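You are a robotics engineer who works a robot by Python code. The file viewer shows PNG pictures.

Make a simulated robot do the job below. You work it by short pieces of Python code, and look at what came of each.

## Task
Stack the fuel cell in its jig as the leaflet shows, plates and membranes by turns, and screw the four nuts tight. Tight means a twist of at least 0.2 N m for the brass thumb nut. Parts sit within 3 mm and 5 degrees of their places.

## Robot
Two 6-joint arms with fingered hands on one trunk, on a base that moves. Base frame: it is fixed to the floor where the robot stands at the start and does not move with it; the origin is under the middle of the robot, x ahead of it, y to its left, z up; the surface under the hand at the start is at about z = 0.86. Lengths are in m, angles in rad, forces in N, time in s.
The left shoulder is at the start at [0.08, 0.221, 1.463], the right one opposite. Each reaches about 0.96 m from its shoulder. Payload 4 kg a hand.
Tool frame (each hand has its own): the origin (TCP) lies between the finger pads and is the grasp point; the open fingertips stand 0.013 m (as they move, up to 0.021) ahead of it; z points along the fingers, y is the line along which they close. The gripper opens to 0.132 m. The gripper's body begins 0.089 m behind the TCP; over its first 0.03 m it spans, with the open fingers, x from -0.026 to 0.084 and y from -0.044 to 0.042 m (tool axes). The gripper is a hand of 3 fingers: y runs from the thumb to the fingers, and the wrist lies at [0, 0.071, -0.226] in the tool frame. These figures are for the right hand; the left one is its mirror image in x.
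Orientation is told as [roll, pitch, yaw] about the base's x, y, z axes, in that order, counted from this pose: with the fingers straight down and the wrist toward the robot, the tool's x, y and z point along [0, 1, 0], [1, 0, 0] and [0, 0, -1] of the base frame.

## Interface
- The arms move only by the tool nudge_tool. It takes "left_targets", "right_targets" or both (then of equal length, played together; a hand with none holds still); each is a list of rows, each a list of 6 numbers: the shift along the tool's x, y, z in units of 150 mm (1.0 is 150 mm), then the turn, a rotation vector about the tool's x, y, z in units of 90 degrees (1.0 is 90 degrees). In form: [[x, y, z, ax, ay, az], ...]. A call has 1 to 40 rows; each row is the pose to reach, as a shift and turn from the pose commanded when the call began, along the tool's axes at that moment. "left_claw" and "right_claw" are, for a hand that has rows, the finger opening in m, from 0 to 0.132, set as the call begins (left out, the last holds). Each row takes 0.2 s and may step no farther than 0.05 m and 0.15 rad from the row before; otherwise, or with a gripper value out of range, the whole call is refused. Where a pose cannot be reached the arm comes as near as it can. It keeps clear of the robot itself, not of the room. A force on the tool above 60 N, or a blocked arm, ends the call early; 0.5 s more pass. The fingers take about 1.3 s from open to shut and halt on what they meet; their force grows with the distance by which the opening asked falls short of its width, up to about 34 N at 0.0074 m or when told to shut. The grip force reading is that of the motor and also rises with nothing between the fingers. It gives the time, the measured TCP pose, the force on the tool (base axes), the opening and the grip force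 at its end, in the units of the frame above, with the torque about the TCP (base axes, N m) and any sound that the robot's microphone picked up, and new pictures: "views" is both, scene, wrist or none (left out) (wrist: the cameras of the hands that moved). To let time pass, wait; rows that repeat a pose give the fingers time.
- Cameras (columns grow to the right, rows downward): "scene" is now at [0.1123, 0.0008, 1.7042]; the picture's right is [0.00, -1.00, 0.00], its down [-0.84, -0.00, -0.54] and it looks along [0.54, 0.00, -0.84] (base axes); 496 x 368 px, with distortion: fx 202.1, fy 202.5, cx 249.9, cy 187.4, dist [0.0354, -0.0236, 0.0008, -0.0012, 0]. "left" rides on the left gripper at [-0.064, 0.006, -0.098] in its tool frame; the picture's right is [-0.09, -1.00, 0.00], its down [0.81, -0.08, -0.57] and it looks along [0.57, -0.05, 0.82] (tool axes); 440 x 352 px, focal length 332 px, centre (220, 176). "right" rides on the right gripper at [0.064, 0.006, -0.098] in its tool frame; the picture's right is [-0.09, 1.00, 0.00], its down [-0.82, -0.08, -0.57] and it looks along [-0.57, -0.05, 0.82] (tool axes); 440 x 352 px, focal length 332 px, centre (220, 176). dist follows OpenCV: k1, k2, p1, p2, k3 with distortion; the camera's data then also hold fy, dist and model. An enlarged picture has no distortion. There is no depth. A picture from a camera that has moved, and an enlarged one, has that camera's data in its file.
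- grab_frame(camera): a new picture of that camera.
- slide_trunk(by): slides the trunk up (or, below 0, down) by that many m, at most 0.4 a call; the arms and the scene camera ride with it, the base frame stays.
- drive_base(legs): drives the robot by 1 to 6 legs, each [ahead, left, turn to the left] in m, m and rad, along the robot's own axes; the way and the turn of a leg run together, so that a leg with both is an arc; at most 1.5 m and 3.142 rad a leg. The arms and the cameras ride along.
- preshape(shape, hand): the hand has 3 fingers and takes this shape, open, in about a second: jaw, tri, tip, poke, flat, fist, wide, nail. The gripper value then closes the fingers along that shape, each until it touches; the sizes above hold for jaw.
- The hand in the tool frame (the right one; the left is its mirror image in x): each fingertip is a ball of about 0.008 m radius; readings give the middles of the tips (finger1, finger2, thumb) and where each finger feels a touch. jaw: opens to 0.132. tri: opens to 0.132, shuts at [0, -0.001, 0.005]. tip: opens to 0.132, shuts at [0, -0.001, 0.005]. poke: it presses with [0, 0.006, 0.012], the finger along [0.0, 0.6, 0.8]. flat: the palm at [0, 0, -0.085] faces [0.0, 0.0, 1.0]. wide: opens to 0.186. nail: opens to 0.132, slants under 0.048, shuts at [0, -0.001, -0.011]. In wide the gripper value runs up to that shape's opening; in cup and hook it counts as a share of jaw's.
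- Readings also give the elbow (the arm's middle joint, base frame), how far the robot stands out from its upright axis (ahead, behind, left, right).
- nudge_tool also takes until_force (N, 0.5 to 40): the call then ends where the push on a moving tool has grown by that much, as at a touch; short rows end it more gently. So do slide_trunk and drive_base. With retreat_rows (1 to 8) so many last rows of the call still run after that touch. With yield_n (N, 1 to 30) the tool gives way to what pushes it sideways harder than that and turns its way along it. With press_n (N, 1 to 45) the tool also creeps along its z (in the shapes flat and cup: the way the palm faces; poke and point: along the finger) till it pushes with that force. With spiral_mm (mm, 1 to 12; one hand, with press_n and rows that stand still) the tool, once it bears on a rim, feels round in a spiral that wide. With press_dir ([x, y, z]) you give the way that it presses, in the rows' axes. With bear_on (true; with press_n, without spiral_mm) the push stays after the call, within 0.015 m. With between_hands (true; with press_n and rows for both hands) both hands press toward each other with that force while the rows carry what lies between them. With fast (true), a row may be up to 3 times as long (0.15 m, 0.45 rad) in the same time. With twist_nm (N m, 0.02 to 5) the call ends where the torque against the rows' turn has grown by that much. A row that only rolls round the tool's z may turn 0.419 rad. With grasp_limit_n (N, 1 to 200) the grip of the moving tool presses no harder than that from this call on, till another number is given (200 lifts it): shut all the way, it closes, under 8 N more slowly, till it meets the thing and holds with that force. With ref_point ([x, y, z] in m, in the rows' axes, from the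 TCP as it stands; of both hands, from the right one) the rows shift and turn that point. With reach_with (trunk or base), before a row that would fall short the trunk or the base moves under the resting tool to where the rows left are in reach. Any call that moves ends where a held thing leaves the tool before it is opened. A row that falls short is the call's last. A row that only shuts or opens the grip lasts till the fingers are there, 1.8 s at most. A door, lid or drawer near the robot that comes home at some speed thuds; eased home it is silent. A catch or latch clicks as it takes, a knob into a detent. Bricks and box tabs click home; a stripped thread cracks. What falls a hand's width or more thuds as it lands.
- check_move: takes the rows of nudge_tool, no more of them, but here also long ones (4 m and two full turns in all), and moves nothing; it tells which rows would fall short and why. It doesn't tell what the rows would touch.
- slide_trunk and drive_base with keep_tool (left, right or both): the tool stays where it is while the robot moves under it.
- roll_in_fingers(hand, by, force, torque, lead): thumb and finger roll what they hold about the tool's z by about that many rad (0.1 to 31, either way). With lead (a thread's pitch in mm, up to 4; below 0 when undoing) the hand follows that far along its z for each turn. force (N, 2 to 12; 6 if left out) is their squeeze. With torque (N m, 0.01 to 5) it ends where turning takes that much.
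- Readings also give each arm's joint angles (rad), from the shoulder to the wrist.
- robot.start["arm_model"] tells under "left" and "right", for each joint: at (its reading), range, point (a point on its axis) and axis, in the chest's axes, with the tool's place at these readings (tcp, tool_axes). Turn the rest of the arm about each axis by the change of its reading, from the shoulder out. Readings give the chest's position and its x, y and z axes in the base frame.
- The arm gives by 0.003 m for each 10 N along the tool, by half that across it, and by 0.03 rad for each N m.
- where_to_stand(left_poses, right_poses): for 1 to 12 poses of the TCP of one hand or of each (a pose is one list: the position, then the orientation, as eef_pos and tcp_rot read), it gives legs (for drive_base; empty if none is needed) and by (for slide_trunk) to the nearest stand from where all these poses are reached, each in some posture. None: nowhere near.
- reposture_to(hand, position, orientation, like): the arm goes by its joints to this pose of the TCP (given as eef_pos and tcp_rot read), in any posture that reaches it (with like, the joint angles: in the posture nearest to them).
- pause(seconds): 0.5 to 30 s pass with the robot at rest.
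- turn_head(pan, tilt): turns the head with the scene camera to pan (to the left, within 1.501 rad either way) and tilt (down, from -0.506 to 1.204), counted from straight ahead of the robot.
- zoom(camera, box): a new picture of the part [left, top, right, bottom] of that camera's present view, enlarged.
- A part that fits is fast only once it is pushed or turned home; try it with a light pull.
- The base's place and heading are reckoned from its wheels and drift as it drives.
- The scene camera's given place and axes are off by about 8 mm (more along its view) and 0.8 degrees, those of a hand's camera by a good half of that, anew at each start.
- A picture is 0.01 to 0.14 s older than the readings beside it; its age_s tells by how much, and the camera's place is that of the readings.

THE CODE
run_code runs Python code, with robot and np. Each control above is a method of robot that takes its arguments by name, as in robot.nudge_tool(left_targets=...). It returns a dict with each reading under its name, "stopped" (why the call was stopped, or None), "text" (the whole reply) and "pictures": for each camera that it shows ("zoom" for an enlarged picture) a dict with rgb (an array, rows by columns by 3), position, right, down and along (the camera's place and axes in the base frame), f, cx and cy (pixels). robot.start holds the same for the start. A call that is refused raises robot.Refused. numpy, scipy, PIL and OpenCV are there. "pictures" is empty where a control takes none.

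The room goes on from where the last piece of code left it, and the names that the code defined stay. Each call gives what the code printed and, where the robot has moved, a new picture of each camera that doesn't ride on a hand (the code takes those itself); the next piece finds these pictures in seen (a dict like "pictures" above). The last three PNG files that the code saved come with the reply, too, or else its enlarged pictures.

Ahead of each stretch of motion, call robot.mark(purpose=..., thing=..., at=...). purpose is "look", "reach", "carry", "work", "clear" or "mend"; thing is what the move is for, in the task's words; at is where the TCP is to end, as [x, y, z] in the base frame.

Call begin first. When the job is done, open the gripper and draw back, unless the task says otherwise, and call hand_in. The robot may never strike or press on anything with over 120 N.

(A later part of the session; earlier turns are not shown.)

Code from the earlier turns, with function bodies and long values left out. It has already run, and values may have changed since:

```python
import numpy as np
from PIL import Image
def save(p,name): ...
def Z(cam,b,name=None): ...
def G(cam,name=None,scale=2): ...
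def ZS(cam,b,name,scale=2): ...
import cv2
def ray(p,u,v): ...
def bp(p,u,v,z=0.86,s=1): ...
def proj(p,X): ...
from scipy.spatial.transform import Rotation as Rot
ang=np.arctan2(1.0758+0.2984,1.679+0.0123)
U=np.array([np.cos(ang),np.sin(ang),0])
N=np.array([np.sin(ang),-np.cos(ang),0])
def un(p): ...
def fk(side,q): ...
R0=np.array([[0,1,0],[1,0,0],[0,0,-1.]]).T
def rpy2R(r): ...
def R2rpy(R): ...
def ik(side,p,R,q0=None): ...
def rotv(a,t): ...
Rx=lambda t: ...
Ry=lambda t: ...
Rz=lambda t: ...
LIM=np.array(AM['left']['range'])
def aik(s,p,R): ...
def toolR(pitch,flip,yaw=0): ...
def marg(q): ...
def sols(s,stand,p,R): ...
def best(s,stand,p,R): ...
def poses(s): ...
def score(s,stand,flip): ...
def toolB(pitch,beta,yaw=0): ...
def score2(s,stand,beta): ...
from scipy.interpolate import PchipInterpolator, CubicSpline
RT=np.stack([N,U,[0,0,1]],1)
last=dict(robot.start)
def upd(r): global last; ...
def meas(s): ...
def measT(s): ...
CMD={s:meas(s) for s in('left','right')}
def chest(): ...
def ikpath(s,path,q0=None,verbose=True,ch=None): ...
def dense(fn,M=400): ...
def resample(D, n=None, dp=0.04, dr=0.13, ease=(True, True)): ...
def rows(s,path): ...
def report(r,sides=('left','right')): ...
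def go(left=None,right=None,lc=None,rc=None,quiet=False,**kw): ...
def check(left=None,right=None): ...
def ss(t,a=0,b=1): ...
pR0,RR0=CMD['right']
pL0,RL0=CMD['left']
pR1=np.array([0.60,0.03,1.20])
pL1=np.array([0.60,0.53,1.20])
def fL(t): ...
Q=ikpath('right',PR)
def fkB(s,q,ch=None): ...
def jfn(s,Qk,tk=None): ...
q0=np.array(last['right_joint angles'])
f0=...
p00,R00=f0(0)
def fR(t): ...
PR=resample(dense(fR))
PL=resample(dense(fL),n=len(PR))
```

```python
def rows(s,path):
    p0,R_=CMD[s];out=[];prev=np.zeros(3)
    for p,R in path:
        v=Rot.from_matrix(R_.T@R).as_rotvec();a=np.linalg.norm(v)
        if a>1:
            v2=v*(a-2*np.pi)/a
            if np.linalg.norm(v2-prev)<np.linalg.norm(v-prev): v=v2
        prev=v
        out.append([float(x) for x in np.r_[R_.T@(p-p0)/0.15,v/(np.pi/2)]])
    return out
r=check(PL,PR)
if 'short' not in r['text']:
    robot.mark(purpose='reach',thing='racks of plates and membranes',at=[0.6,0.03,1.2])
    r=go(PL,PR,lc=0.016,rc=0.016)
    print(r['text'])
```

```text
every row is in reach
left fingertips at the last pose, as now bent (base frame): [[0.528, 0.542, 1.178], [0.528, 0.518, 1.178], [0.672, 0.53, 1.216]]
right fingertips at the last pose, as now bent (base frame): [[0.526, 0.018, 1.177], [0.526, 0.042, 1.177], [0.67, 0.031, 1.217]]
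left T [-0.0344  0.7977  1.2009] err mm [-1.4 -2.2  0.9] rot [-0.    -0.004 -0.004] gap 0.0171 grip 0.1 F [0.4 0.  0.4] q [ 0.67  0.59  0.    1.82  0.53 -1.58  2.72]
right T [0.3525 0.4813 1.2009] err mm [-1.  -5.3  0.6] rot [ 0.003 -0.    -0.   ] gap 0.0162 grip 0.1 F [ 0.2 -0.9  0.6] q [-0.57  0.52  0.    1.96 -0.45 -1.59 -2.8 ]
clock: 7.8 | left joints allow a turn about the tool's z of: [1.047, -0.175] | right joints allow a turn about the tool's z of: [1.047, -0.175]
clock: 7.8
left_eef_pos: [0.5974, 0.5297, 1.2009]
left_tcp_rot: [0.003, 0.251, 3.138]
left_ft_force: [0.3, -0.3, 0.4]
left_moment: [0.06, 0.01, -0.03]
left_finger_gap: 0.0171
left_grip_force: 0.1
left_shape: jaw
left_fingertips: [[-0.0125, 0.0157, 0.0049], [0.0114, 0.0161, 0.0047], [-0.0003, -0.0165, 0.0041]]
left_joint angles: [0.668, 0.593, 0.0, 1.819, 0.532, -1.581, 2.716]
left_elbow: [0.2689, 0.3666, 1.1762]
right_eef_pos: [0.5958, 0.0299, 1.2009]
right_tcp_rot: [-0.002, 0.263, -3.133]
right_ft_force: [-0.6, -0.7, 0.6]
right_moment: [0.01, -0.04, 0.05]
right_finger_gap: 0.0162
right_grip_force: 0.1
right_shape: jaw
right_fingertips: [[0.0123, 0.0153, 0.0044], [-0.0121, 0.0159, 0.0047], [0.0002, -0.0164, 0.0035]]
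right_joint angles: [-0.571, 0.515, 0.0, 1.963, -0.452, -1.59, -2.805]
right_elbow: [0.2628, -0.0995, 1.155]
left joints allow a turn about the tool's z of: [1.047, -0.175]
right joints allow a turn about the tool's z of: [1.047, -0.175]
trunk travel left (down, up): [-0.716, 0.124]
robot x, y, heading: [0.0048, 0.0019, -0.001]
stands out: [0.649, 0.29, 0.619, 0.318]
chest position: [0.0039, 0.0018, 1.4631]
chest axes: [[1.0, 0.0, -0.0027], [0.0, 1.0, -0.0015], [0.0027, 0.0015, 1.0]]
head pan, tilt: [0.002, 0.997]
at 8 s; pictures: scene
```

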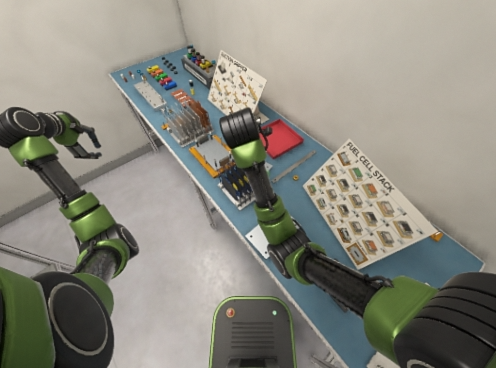

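```python
s1=G('scene')
LF=[]
for b in([300,135,383,197],[340,150,423,212],[370,185,453,247],[300,175,383,237],[325,205,408,267],[355,215,438,277]):
    LF.append(Z('scene',b))
# rectify leaflet using rays -> plane
c4=[(303,186),(359,269),(441,233),(348,139)]
A=bp(s1,303,186,0.86);B=bp(s1,359,269,0.86)
e1=(B-A)/np.linalg.norm(B-A);nb=np.cross([0,0,1],e1)
def onplane(p,u,v,tilt):
    e2=nb*np.sin(tilt)+np.array([0,0,1])*np.cos(tilt);nn=np.cross(e1,e2);o,d=ray(p,u,v);X=o+d*((A-o)@nn)/(d@nn);return (X-A)@e1,(X-A)@e2
for t in(0.2,0.3,0.35,0.4,0.5):print(t,np.linalg.norm(B-A),onplane(s1,348,139,t),onplane(s1,441,233,t))
def rectify(pics,O,e1,e2,W,H,res):
    xs,ys=np.meshgrid(np.arange(0,W,res),np.arange(H,0,-res));X=O+xs[...,None]*e1+ys[...,None]*e2
    out=np.zeros(xs.shape+(3,),np.float32);bw=np.zeros(xs.shape,np.float32)-1
    for p in pics:
        uv=proj(p,X).astype(np.float32);h,w=p['rgb'].shape[:2]
        wt=np.minimum(np.minimum(uv[...,0],w-1-uv[...,0]),np.minimum(uv[...,1],h-1-uv[...,1]))
        im=cv2.remap(np.asarray(p['rgb']).astype(np.uint8),uv[...,0],uv[...,1],cv2.INTER_CUBIC)
        m=(wt>bw)&(wt>0);out[m]=im[m];bw[m]=wt[m]
    return out.astype(np.uint8)
t=0.35;e2=nb*np.sin(t)+np.array([0,0,1])*np.cos(t)
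im=rectify(LF,A-0.01*e1,e1,e2,0.45,0.42,0.0003)
Image.fromarray(im).save('leaf.png');print(im.shape)
```

```text
0.2 0.4198766011312861 (np.float64(0.04942313633307989), np.float64(0.3397435685190721)) (np.float64(0.42483790340588207), np.float64(0.345674340637645))
0.3 0.4198766011312861 (np.float64(0.03100038600013151), np.float64(0.32078070584402696)) (np.float64(0.42589973725415864), np.float64(0.3266761359898714))
0.35 0.4198766011312861 (np.float64(0.022497951656022558), np.float64(0.31320375904618636)) (np.float64(0.4263904420252291), np.float64(0.31909335452340976))
0.4 0.4198766011312861 (np.float64(0.01436805792402098), np.float64(0.3067254558214131)) (np.float64(0.4268600302742783), np.float64(0.3126182661134396))
0.5 0.4198766011312861 (np.float64(-0.0010151878000973212), np.float64(0.29669018065141145)) (np.float64(0.4277496061454519), np.float64(0.30261930699922884))
(1400, 1501, 3)
at 8 s; pictures: leaf.png
```

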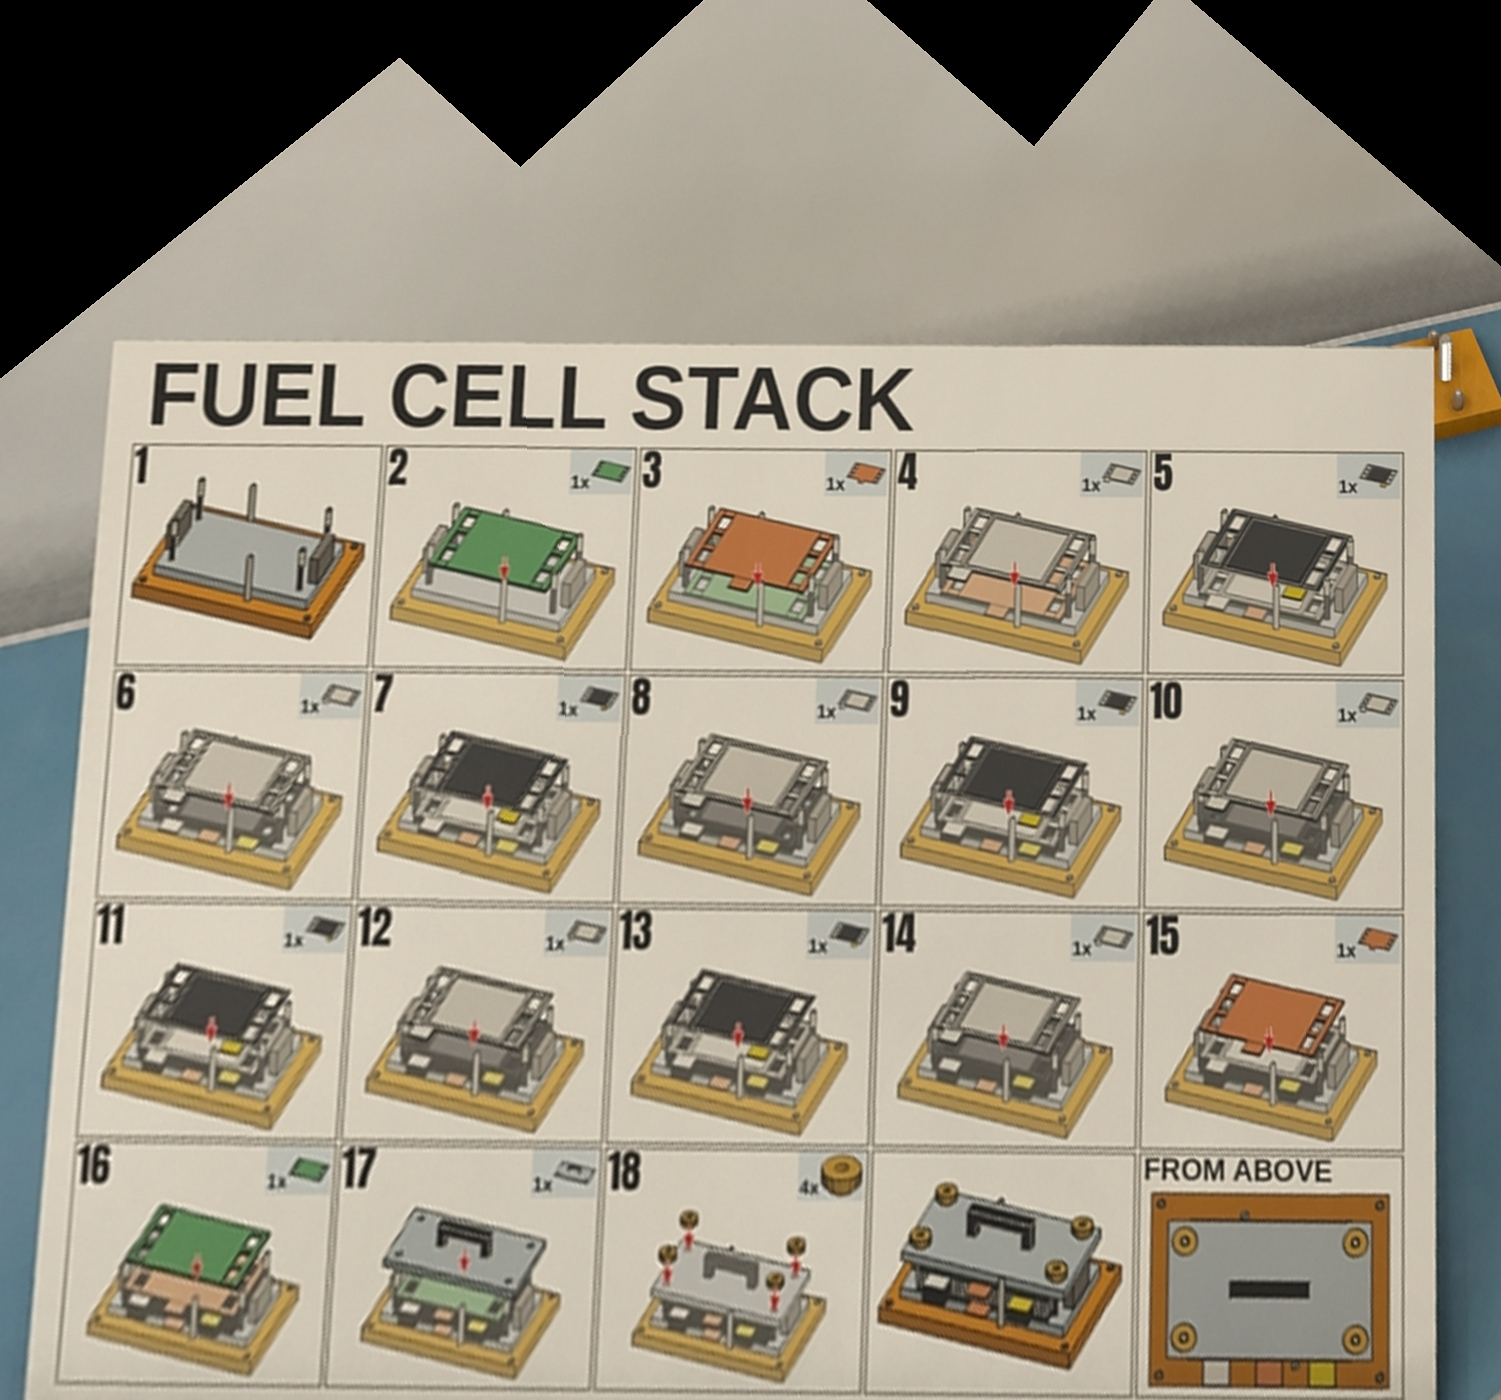

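```python
V0={}
V0['lrack']=ZS('scene',[150,92,233,154],'z0.png')
V0['jig']=ZS('scene',[170,122,253,184],'z1.png')
V0['hand']=ZS('scene',[0,90,120,180],'z2.png')
V0['top']=Z('scene',[235,200,318,262])
```

```text
at 8 s; pictures: z0.png, z1.png, z2.png
```

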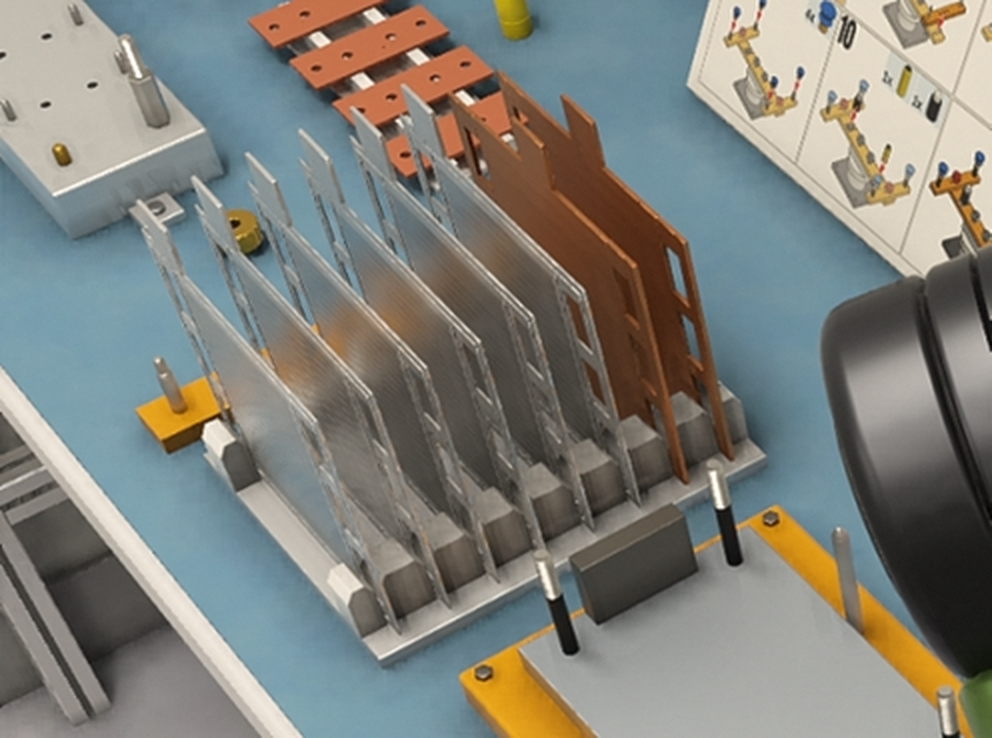

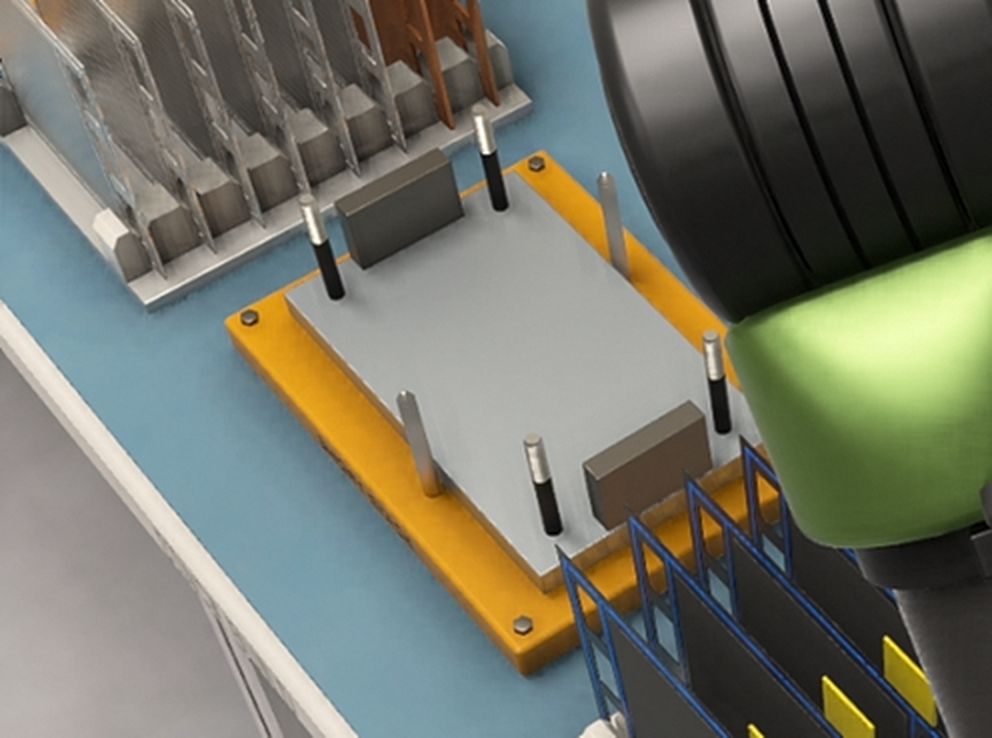

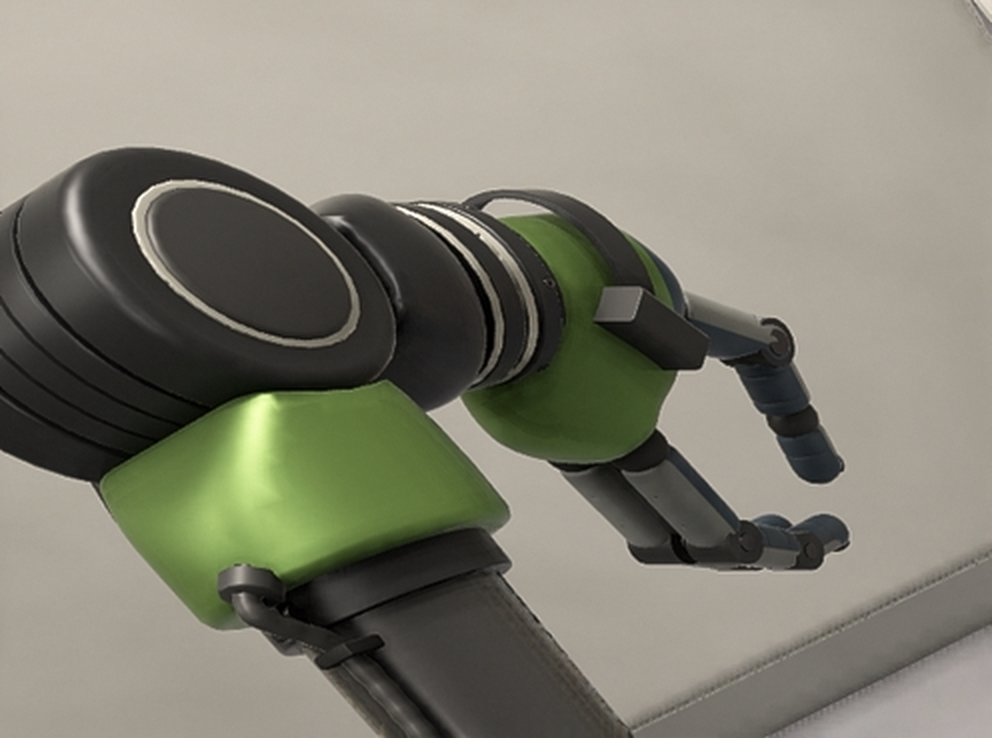

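```python
V0['r']=G('right','r0.png');V0['l']=G('left','l0.png')
V0['rf']=ZS('right',[120,130,340,306],'z0.png')
print({k:v for k,v in V0['r'].items() if k!='rgb'})
```

```text
{'position': array([ 0.5668, -0.0349,  1.2952]), 'right': array([-0.9621,  0.0834, -0.2593]), 'down': array([-0.0849,  0.8128,  0.5763]), 'along': array([ 0.2589,  0.5766, -0.775 ]), 'f': 332.2, 'cx': 220.0, 'cy': 176.0, 'age_s': 0.046}
at 8 s; pictures: r0.png, l0.png, z0.png
```

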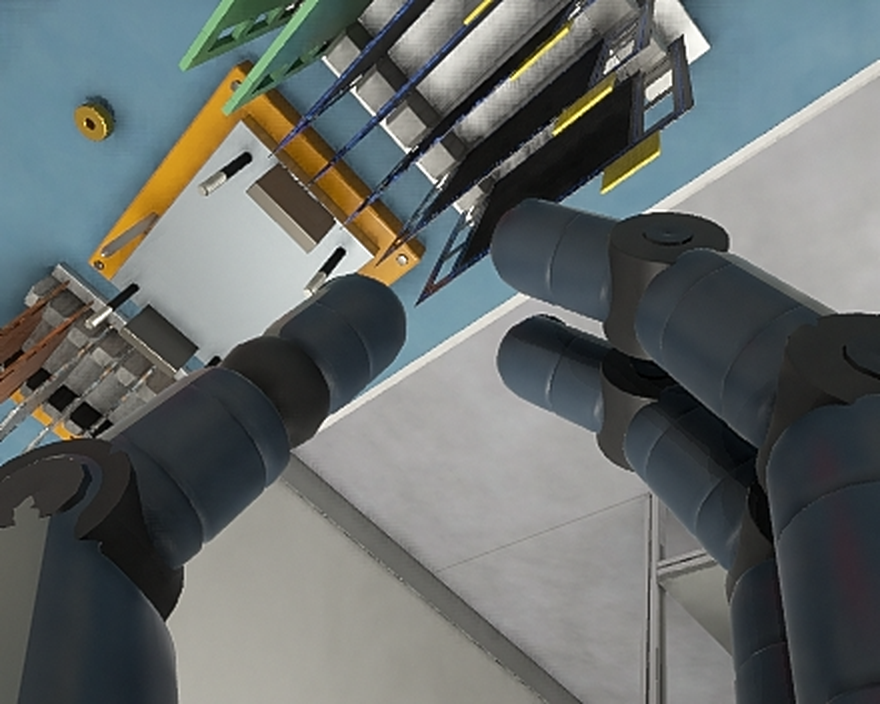

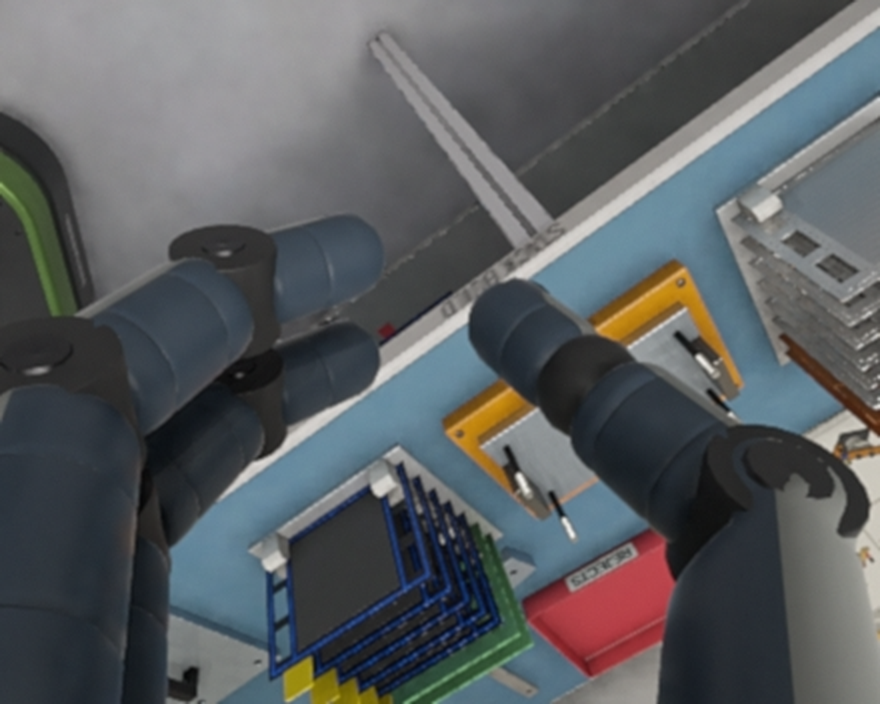

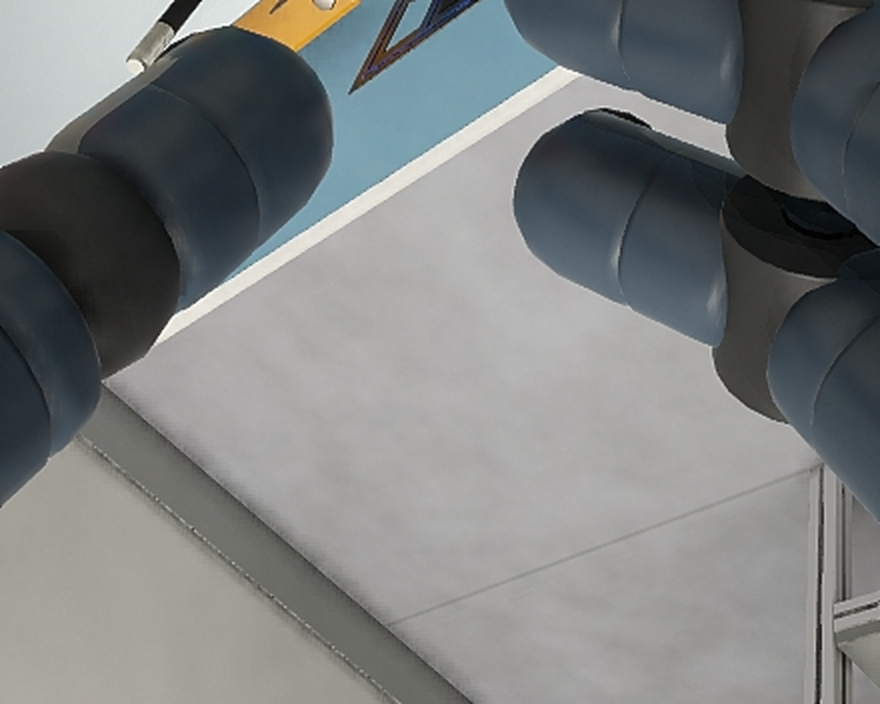

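```python
def camtool(p,s,pose=None):
    pp,R=pose or meas(s);q=dict(p)
    q['position']=R.T@(np.array(p['position'])-pp)
    for k in('right','down','along'):q[k]=R.T@np.array(p[k])
    return q
ct=camtool(V0['r'],'right');print({k:v for k,v in ct.items() if k!='rgb'})
def bpx(p,u,v,x,s=2):
    o,d=ray(p,(u+.5)/s-.5,(v+.5)/s-.5);return o+d*(x-o[0])/d[0]
for k,(u,v,x) in dict(f1tip=(540,243,.012),f1dip=(668,235,.021),f1pip=(880,352,.022),f2tip=(540,358,-.012),f2dip=(640,372,-.003),th=(360,320,0),thdip=(278,390,0),thpip=(40,485,.011)).items(): print(k,bpx(ct,u,v,x))
print([proj(ct,t)*2 for t in last['right_fingertips']])
im=rectify([ct],np.array([0,-0.06,-0.06]),np.array([0,1.,0]),np.array([0,0,1.]),0.12,0.09,0.00012)
for k in range(0,13): cv2.line(im,(int(k*0.01/0.00012),0),(int(k*0.01/0.00012),im.shape[0]),(255,255,0),1)
for k in range(0,10): cv2.line(im,(0,int(k*0.01/0.00012)),(im.shape[1],int(k*0.01/0.00012)),(255,255,0),1)
Image.fromarray(im).save('z0.png')
im=rectify([ct],np.array([0.012,-0.06,-0.06]),np.array([0,1.,0]),np.array([0,0,1.]),0.12,0.09,0.00012)
for k in range(0,13): cv2.line(im,(int(k*0.01/0.00012),0),(int(k*0.01/0.00012),im.shape[0]),(255,255,0),1)
for k in range(0,10): cv2.line(im,(0,int(k*0.01/0.00012)),(im.shape[1],int(k*0.01/0.00012)),(255,255,0),1)
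Image.fromarray(im).save('z1.png')
```

```text
{'position': array([ 0.0644,  0.004 , -0.0989]), 'right': array([-0.0917,  0.9957,  0.0006]), 'down': array([-0.8147, -0.0746, -0.5751]), 'along': array([-0.5727, -0.0533,  0.8181]), 'f': 332.2, 'cx': 220.0, 'cy': 176.0, 'age_s': 0.046}
f1tip [0.012  0.0165 0.0068]
f1dip [ 0.021   0.0324 -0.0122]
f1pip [ 0.022   0.0445 -0.0441]
f2tip [-0.012   0.0163  0.0058]
f2dip [-0.003   0.0303 -0.0124]
th [ 0.     -0.017   0.0055]
thdip [ 0.     -0.0285 -0.0141]
thpip [ 0.011  -0.0484 -0.0437]
[array([533.88  , 247.8077]), array([538.1893, 361.5102]), array([361.3595, 324.1825])]
at 8 s; pictures: z0.png, z1.png
```

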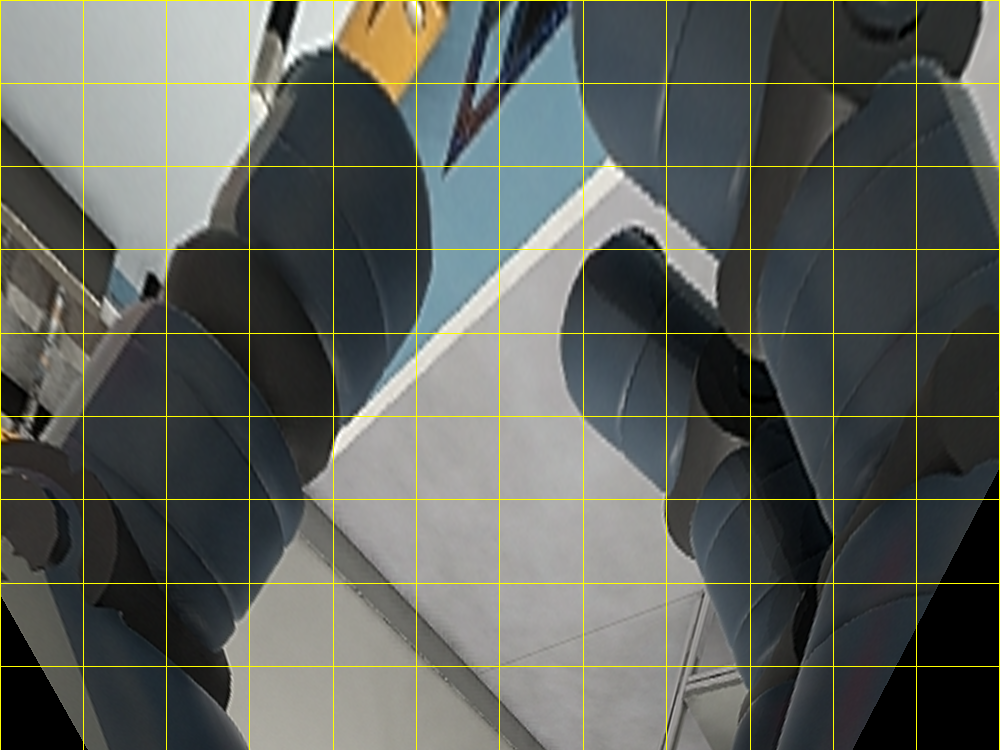

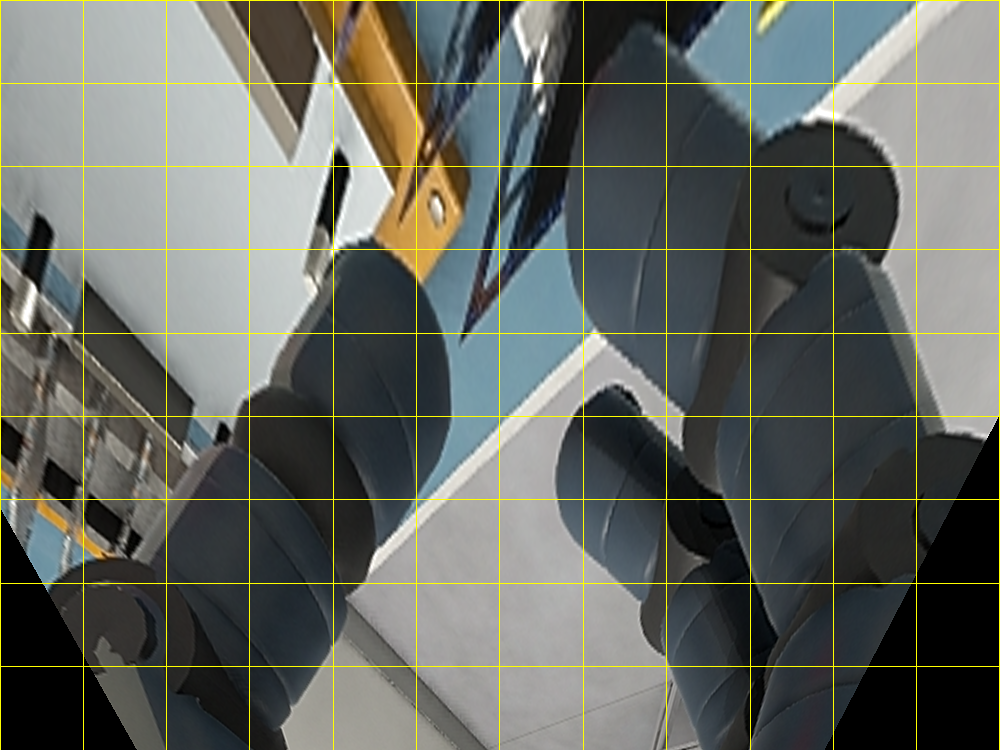

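```python
x,y,h=last['robot x, y, heading']
tgt=RT@np.array([-0.205,0.50,0]);th=(ang-np.pi/2)-h
d=Rz(-h)@(tgt-np.array([x,y,0]));ab=Rz(-th/2)@d*(th/2)/np.sin(th/2)
print(tgt,ab,th)
robot.mark(purpose='reach',thing='racks and jig of the fuel cell',at=list(RT@np.array([0.39,0.53,1.2])))
r=upd(robot.drive_base(legs=[[float(ab[0]),float(ab[1]),float(th)]]))
print(r['text']);x,y,h=last['robot x, y, heading'];print(RT.T@np.array([x,y,0]),h-(ang-np.pi/2))
CMD={s:meas(s) for s in('left','right')}
s2=G('scene','s0.png',3);l2=G('left','l0.png');r2=G('right','r0.png')
```

```text
[0.2588 0.4744 0.    ] [0.0269 0.5538 0.    ] -0.8874730941832781
clock: 11.6
left_eef_pos: [1.0421, 0.3514, 1.2022]
left_tcp_rot: [0.001, 0.249, 2.254]
left_ft_force: [1.0, 0.1, 0.1]
left_moment: [0.02, -0.03, -0.02]
left_finger_gap: 0.0171
left_grip_force: 0.1
left_shape: jaw
left_fingertips: [[-0.0125, 0.0157, 0.0049], [0.0114, 0.0161, 0.0047], [-0.0003, -0.0165, 0.0041]]
left_joint angles: [0.667, 0.593, 0.0, 1.82, 0.532, -1.583, 2.716]
left_elbow: [0.7116, 0.5035, 1.1736]
right_eef_pos: [0.654, 0.0354, 1.2013]
right_tcp_rot: [-0.005, 0.266, 2.267]
right_ft_force: [0.2, -0.8, 0.2]
right_moment: [0.04, -0.01, -0.01]
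right_finger_gap: 0.0162
right_grip_force: 0.2
right_shape: jaw
right_fingertips: [[0.0123, 0.0153, 0.0044], [-0.0121, 0.0159, 0.0047], [0.0002, -0.0164, 0.0035]]
right_joint angles: [-0.571, 0.515, 0.0, 1.965, -0.452, -1.592, -2.805]
right_elbow: [0.3379, 0.2081, 1.1548]
trunk travel left (down, up): [-0.716, 0.124]
robot x, y, heading: [0.2522, 0.4753, -0.88]
stands out: [0.648, 0.29, 0.618, 0.319]
chest position: [0.2574, 0.4746, 1.4627]
chest axes: [[0.6349, -0.7726, -0.0024], [0.7726, 0.6349, -0.0005], [0.0019, -0.0016, 1.0]]
head pan, tilt: [0.002, 0.997]
[-0.2098  0.4955  0.    ] 0.00847309418327813
at 12 s; pictures: scene, s0.png, l0.png, r0.png
```

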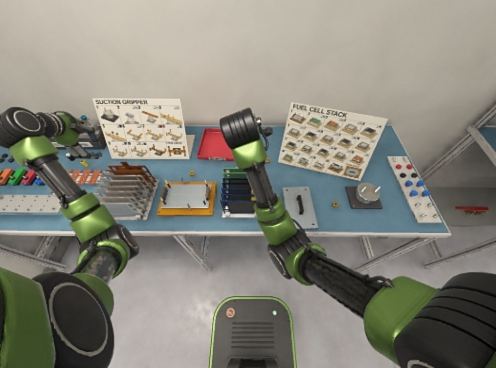

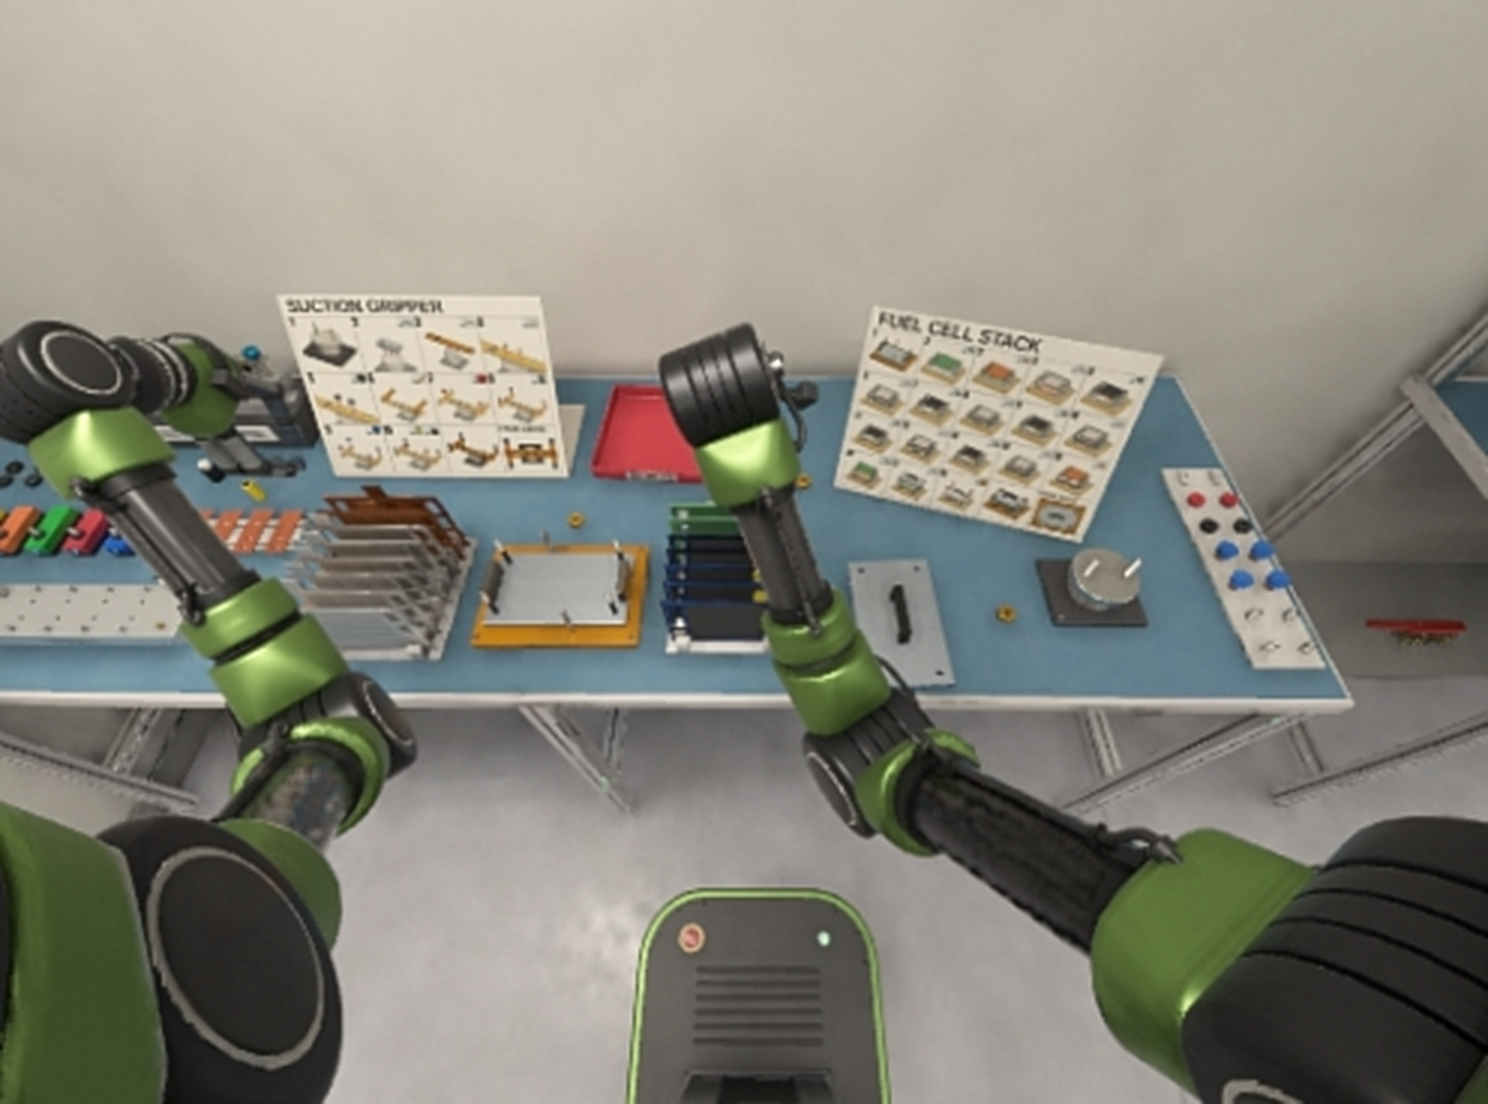

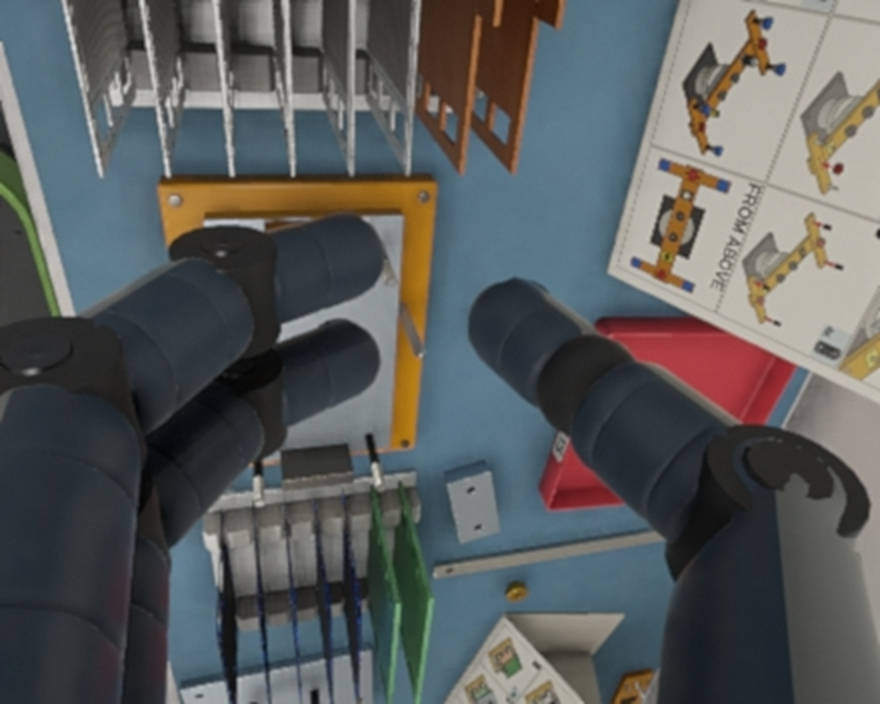

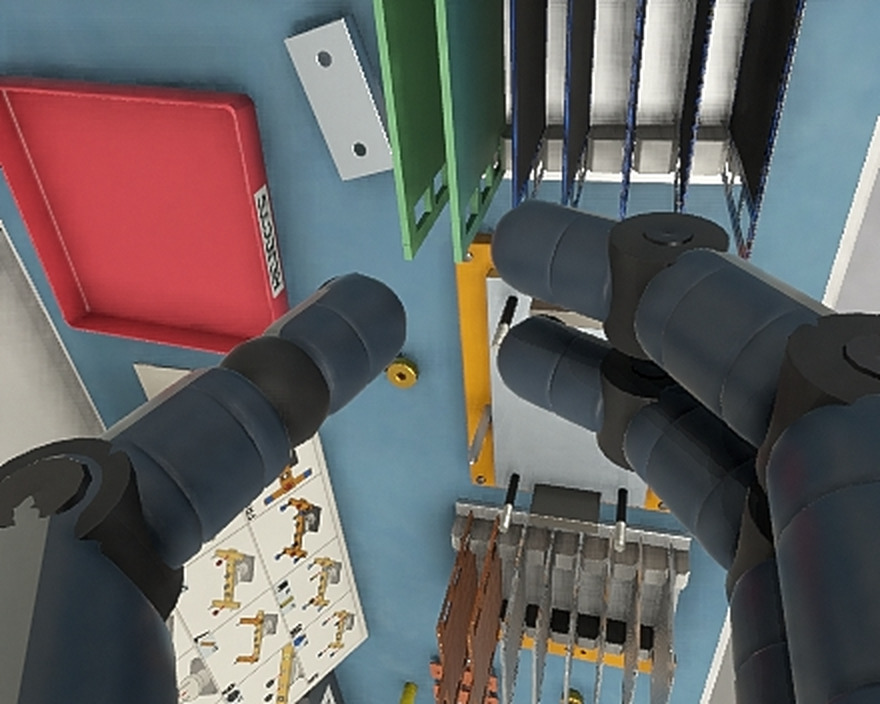

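```python
def tag(p,cam):
    p=dict(p);p['cam']=cam
    if cam in('left','right'): p['pose']=meas(cam)
    p['head']=tuple(last['head pan, tilt']);p['chest']=chest()
    return p
def ZT(cam,b,name=None,scale=2):
    p=tag(Z(cam,b),cam)
    if name:
        im=Image.fromarray(np.asarray(p['rgb']).astype(np.uint8));im.resize((im.width*scale,im.height*scale),Image.LANCZOS).save(name)
    return p
def GT(cam,name=None,scale=2): return tag(G(cam,name,scale),cam)
V1={'s':GT('scene'),'l':GT('left'),'r':GT('right')}
V1['sj']=ZT('scene',[146,165,229,227],'z0.png')
V1['sl']=ZT('scene',[85,158,168,220],'z1.png')
V1['sr']=ZT('scene',[210,162,293,224],'z2.png')
V1['st']=ZT('scene',[270,175,353,237])
V1['ra']=ZT('right',[180,0,420,192]);V1['la']=ZT('left',[20,0,300,224]);V1['rb']=ZT('right',[200,220,365,352]);V1['lb']=ZT('left',[90,200,280,352])
```

```text
at 12 s; pictures: z0.png, z1.png, z2.png
```

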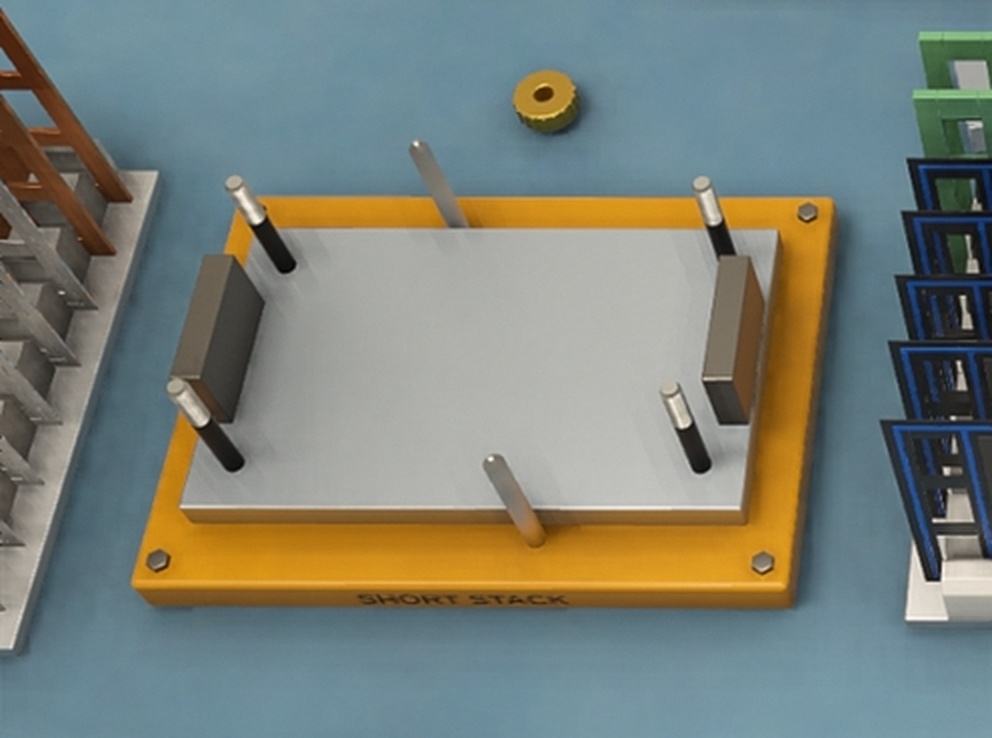

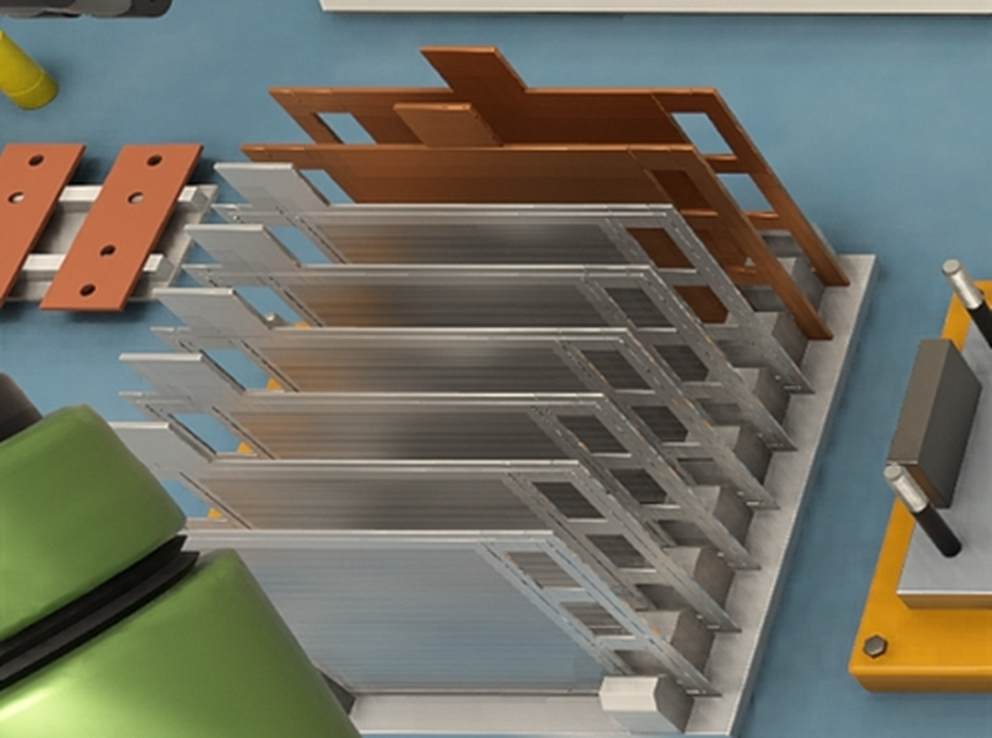

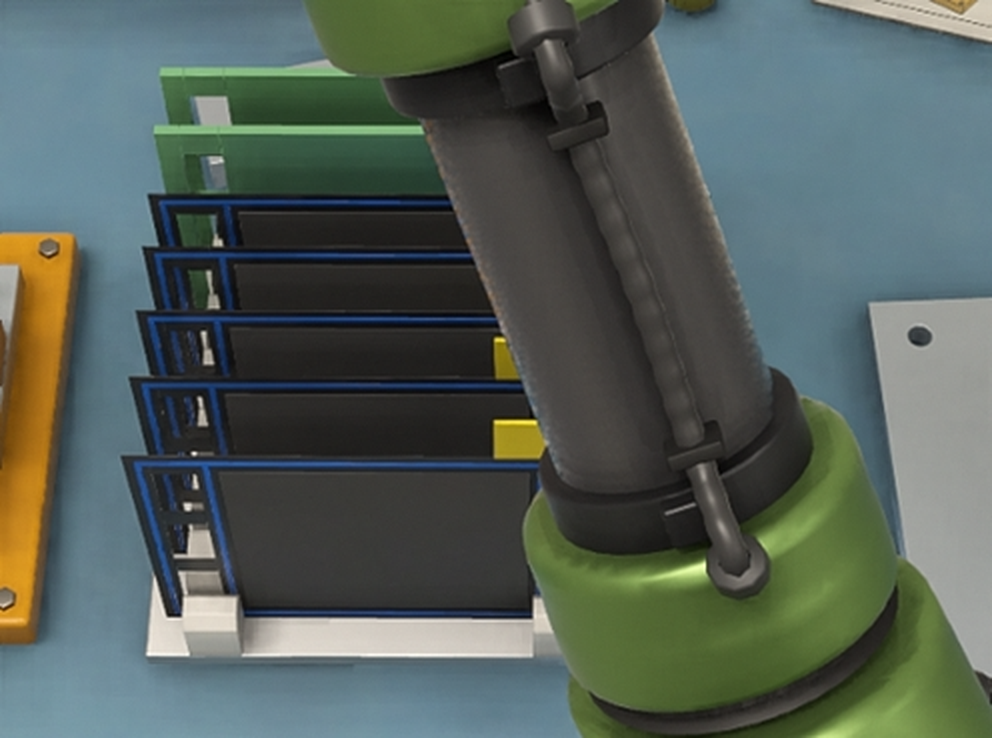

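```python
def show(p,name,scale=2):
    im=Image.fromarray(np.asarray(p['rgb']).astype(np.uint8));im.resize((im.width*scale,im.height*scale),Image.LANCZOS).save(name)
show(V1['ra'],'z0.png');show(V1['la'],'z1.png');show(V1['rb'],'z2.png')
```

```text
at 12 s; pictures: z0.png, z1.png, z2.png
```

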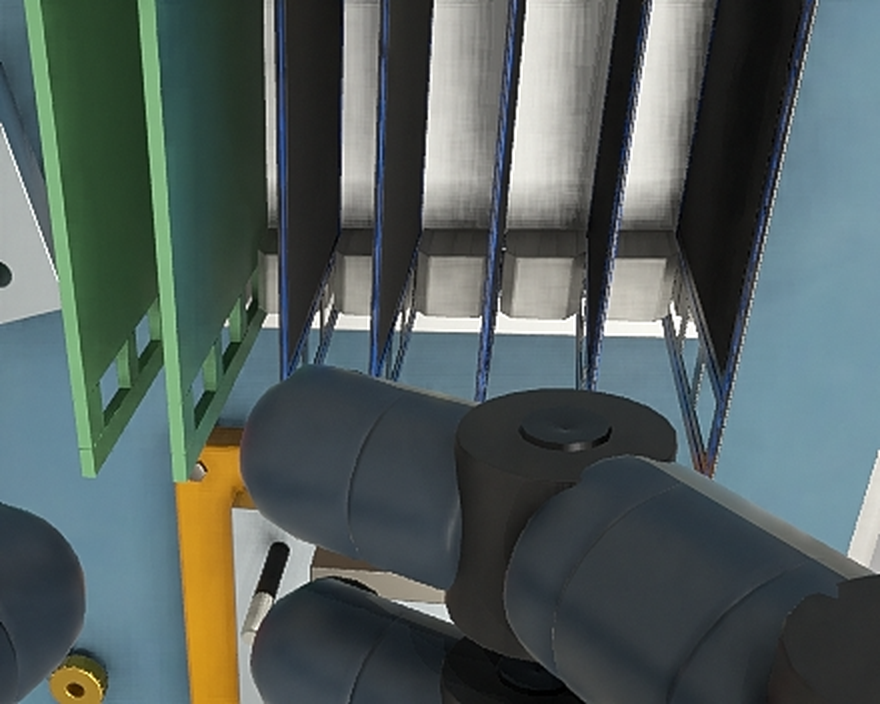

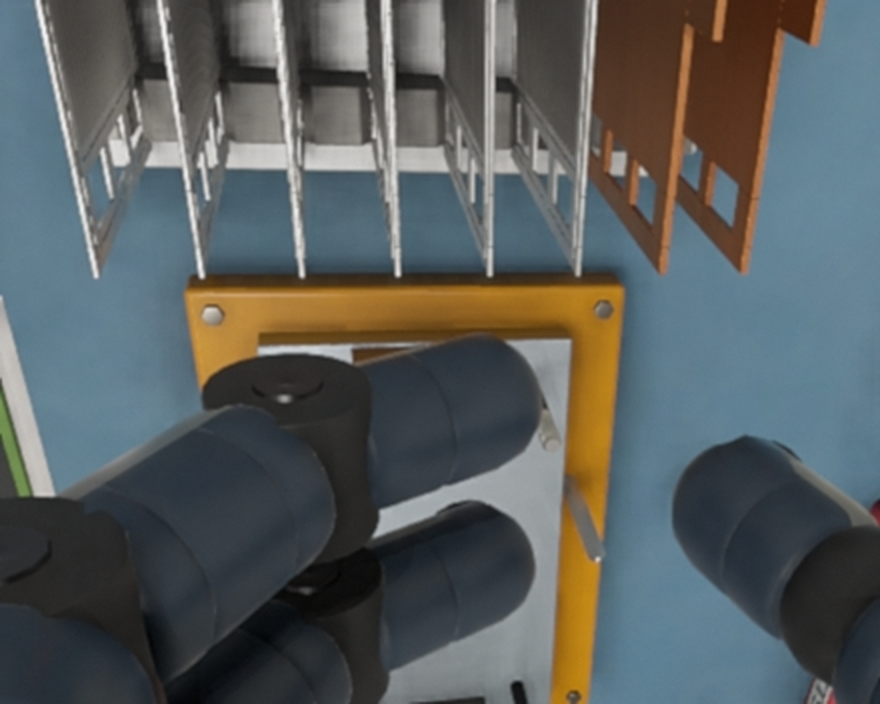

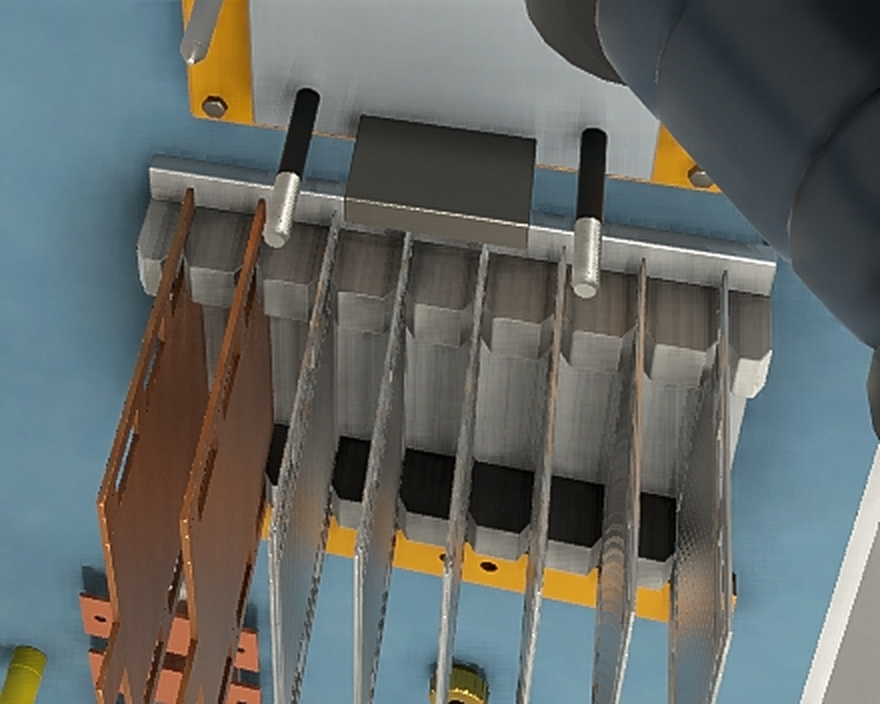

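```python
show(V1['lb'],'z0.png');show(V1['st'],'z1.png')
```

```text
at 12 s; pictures: z0.png, z1.png
```

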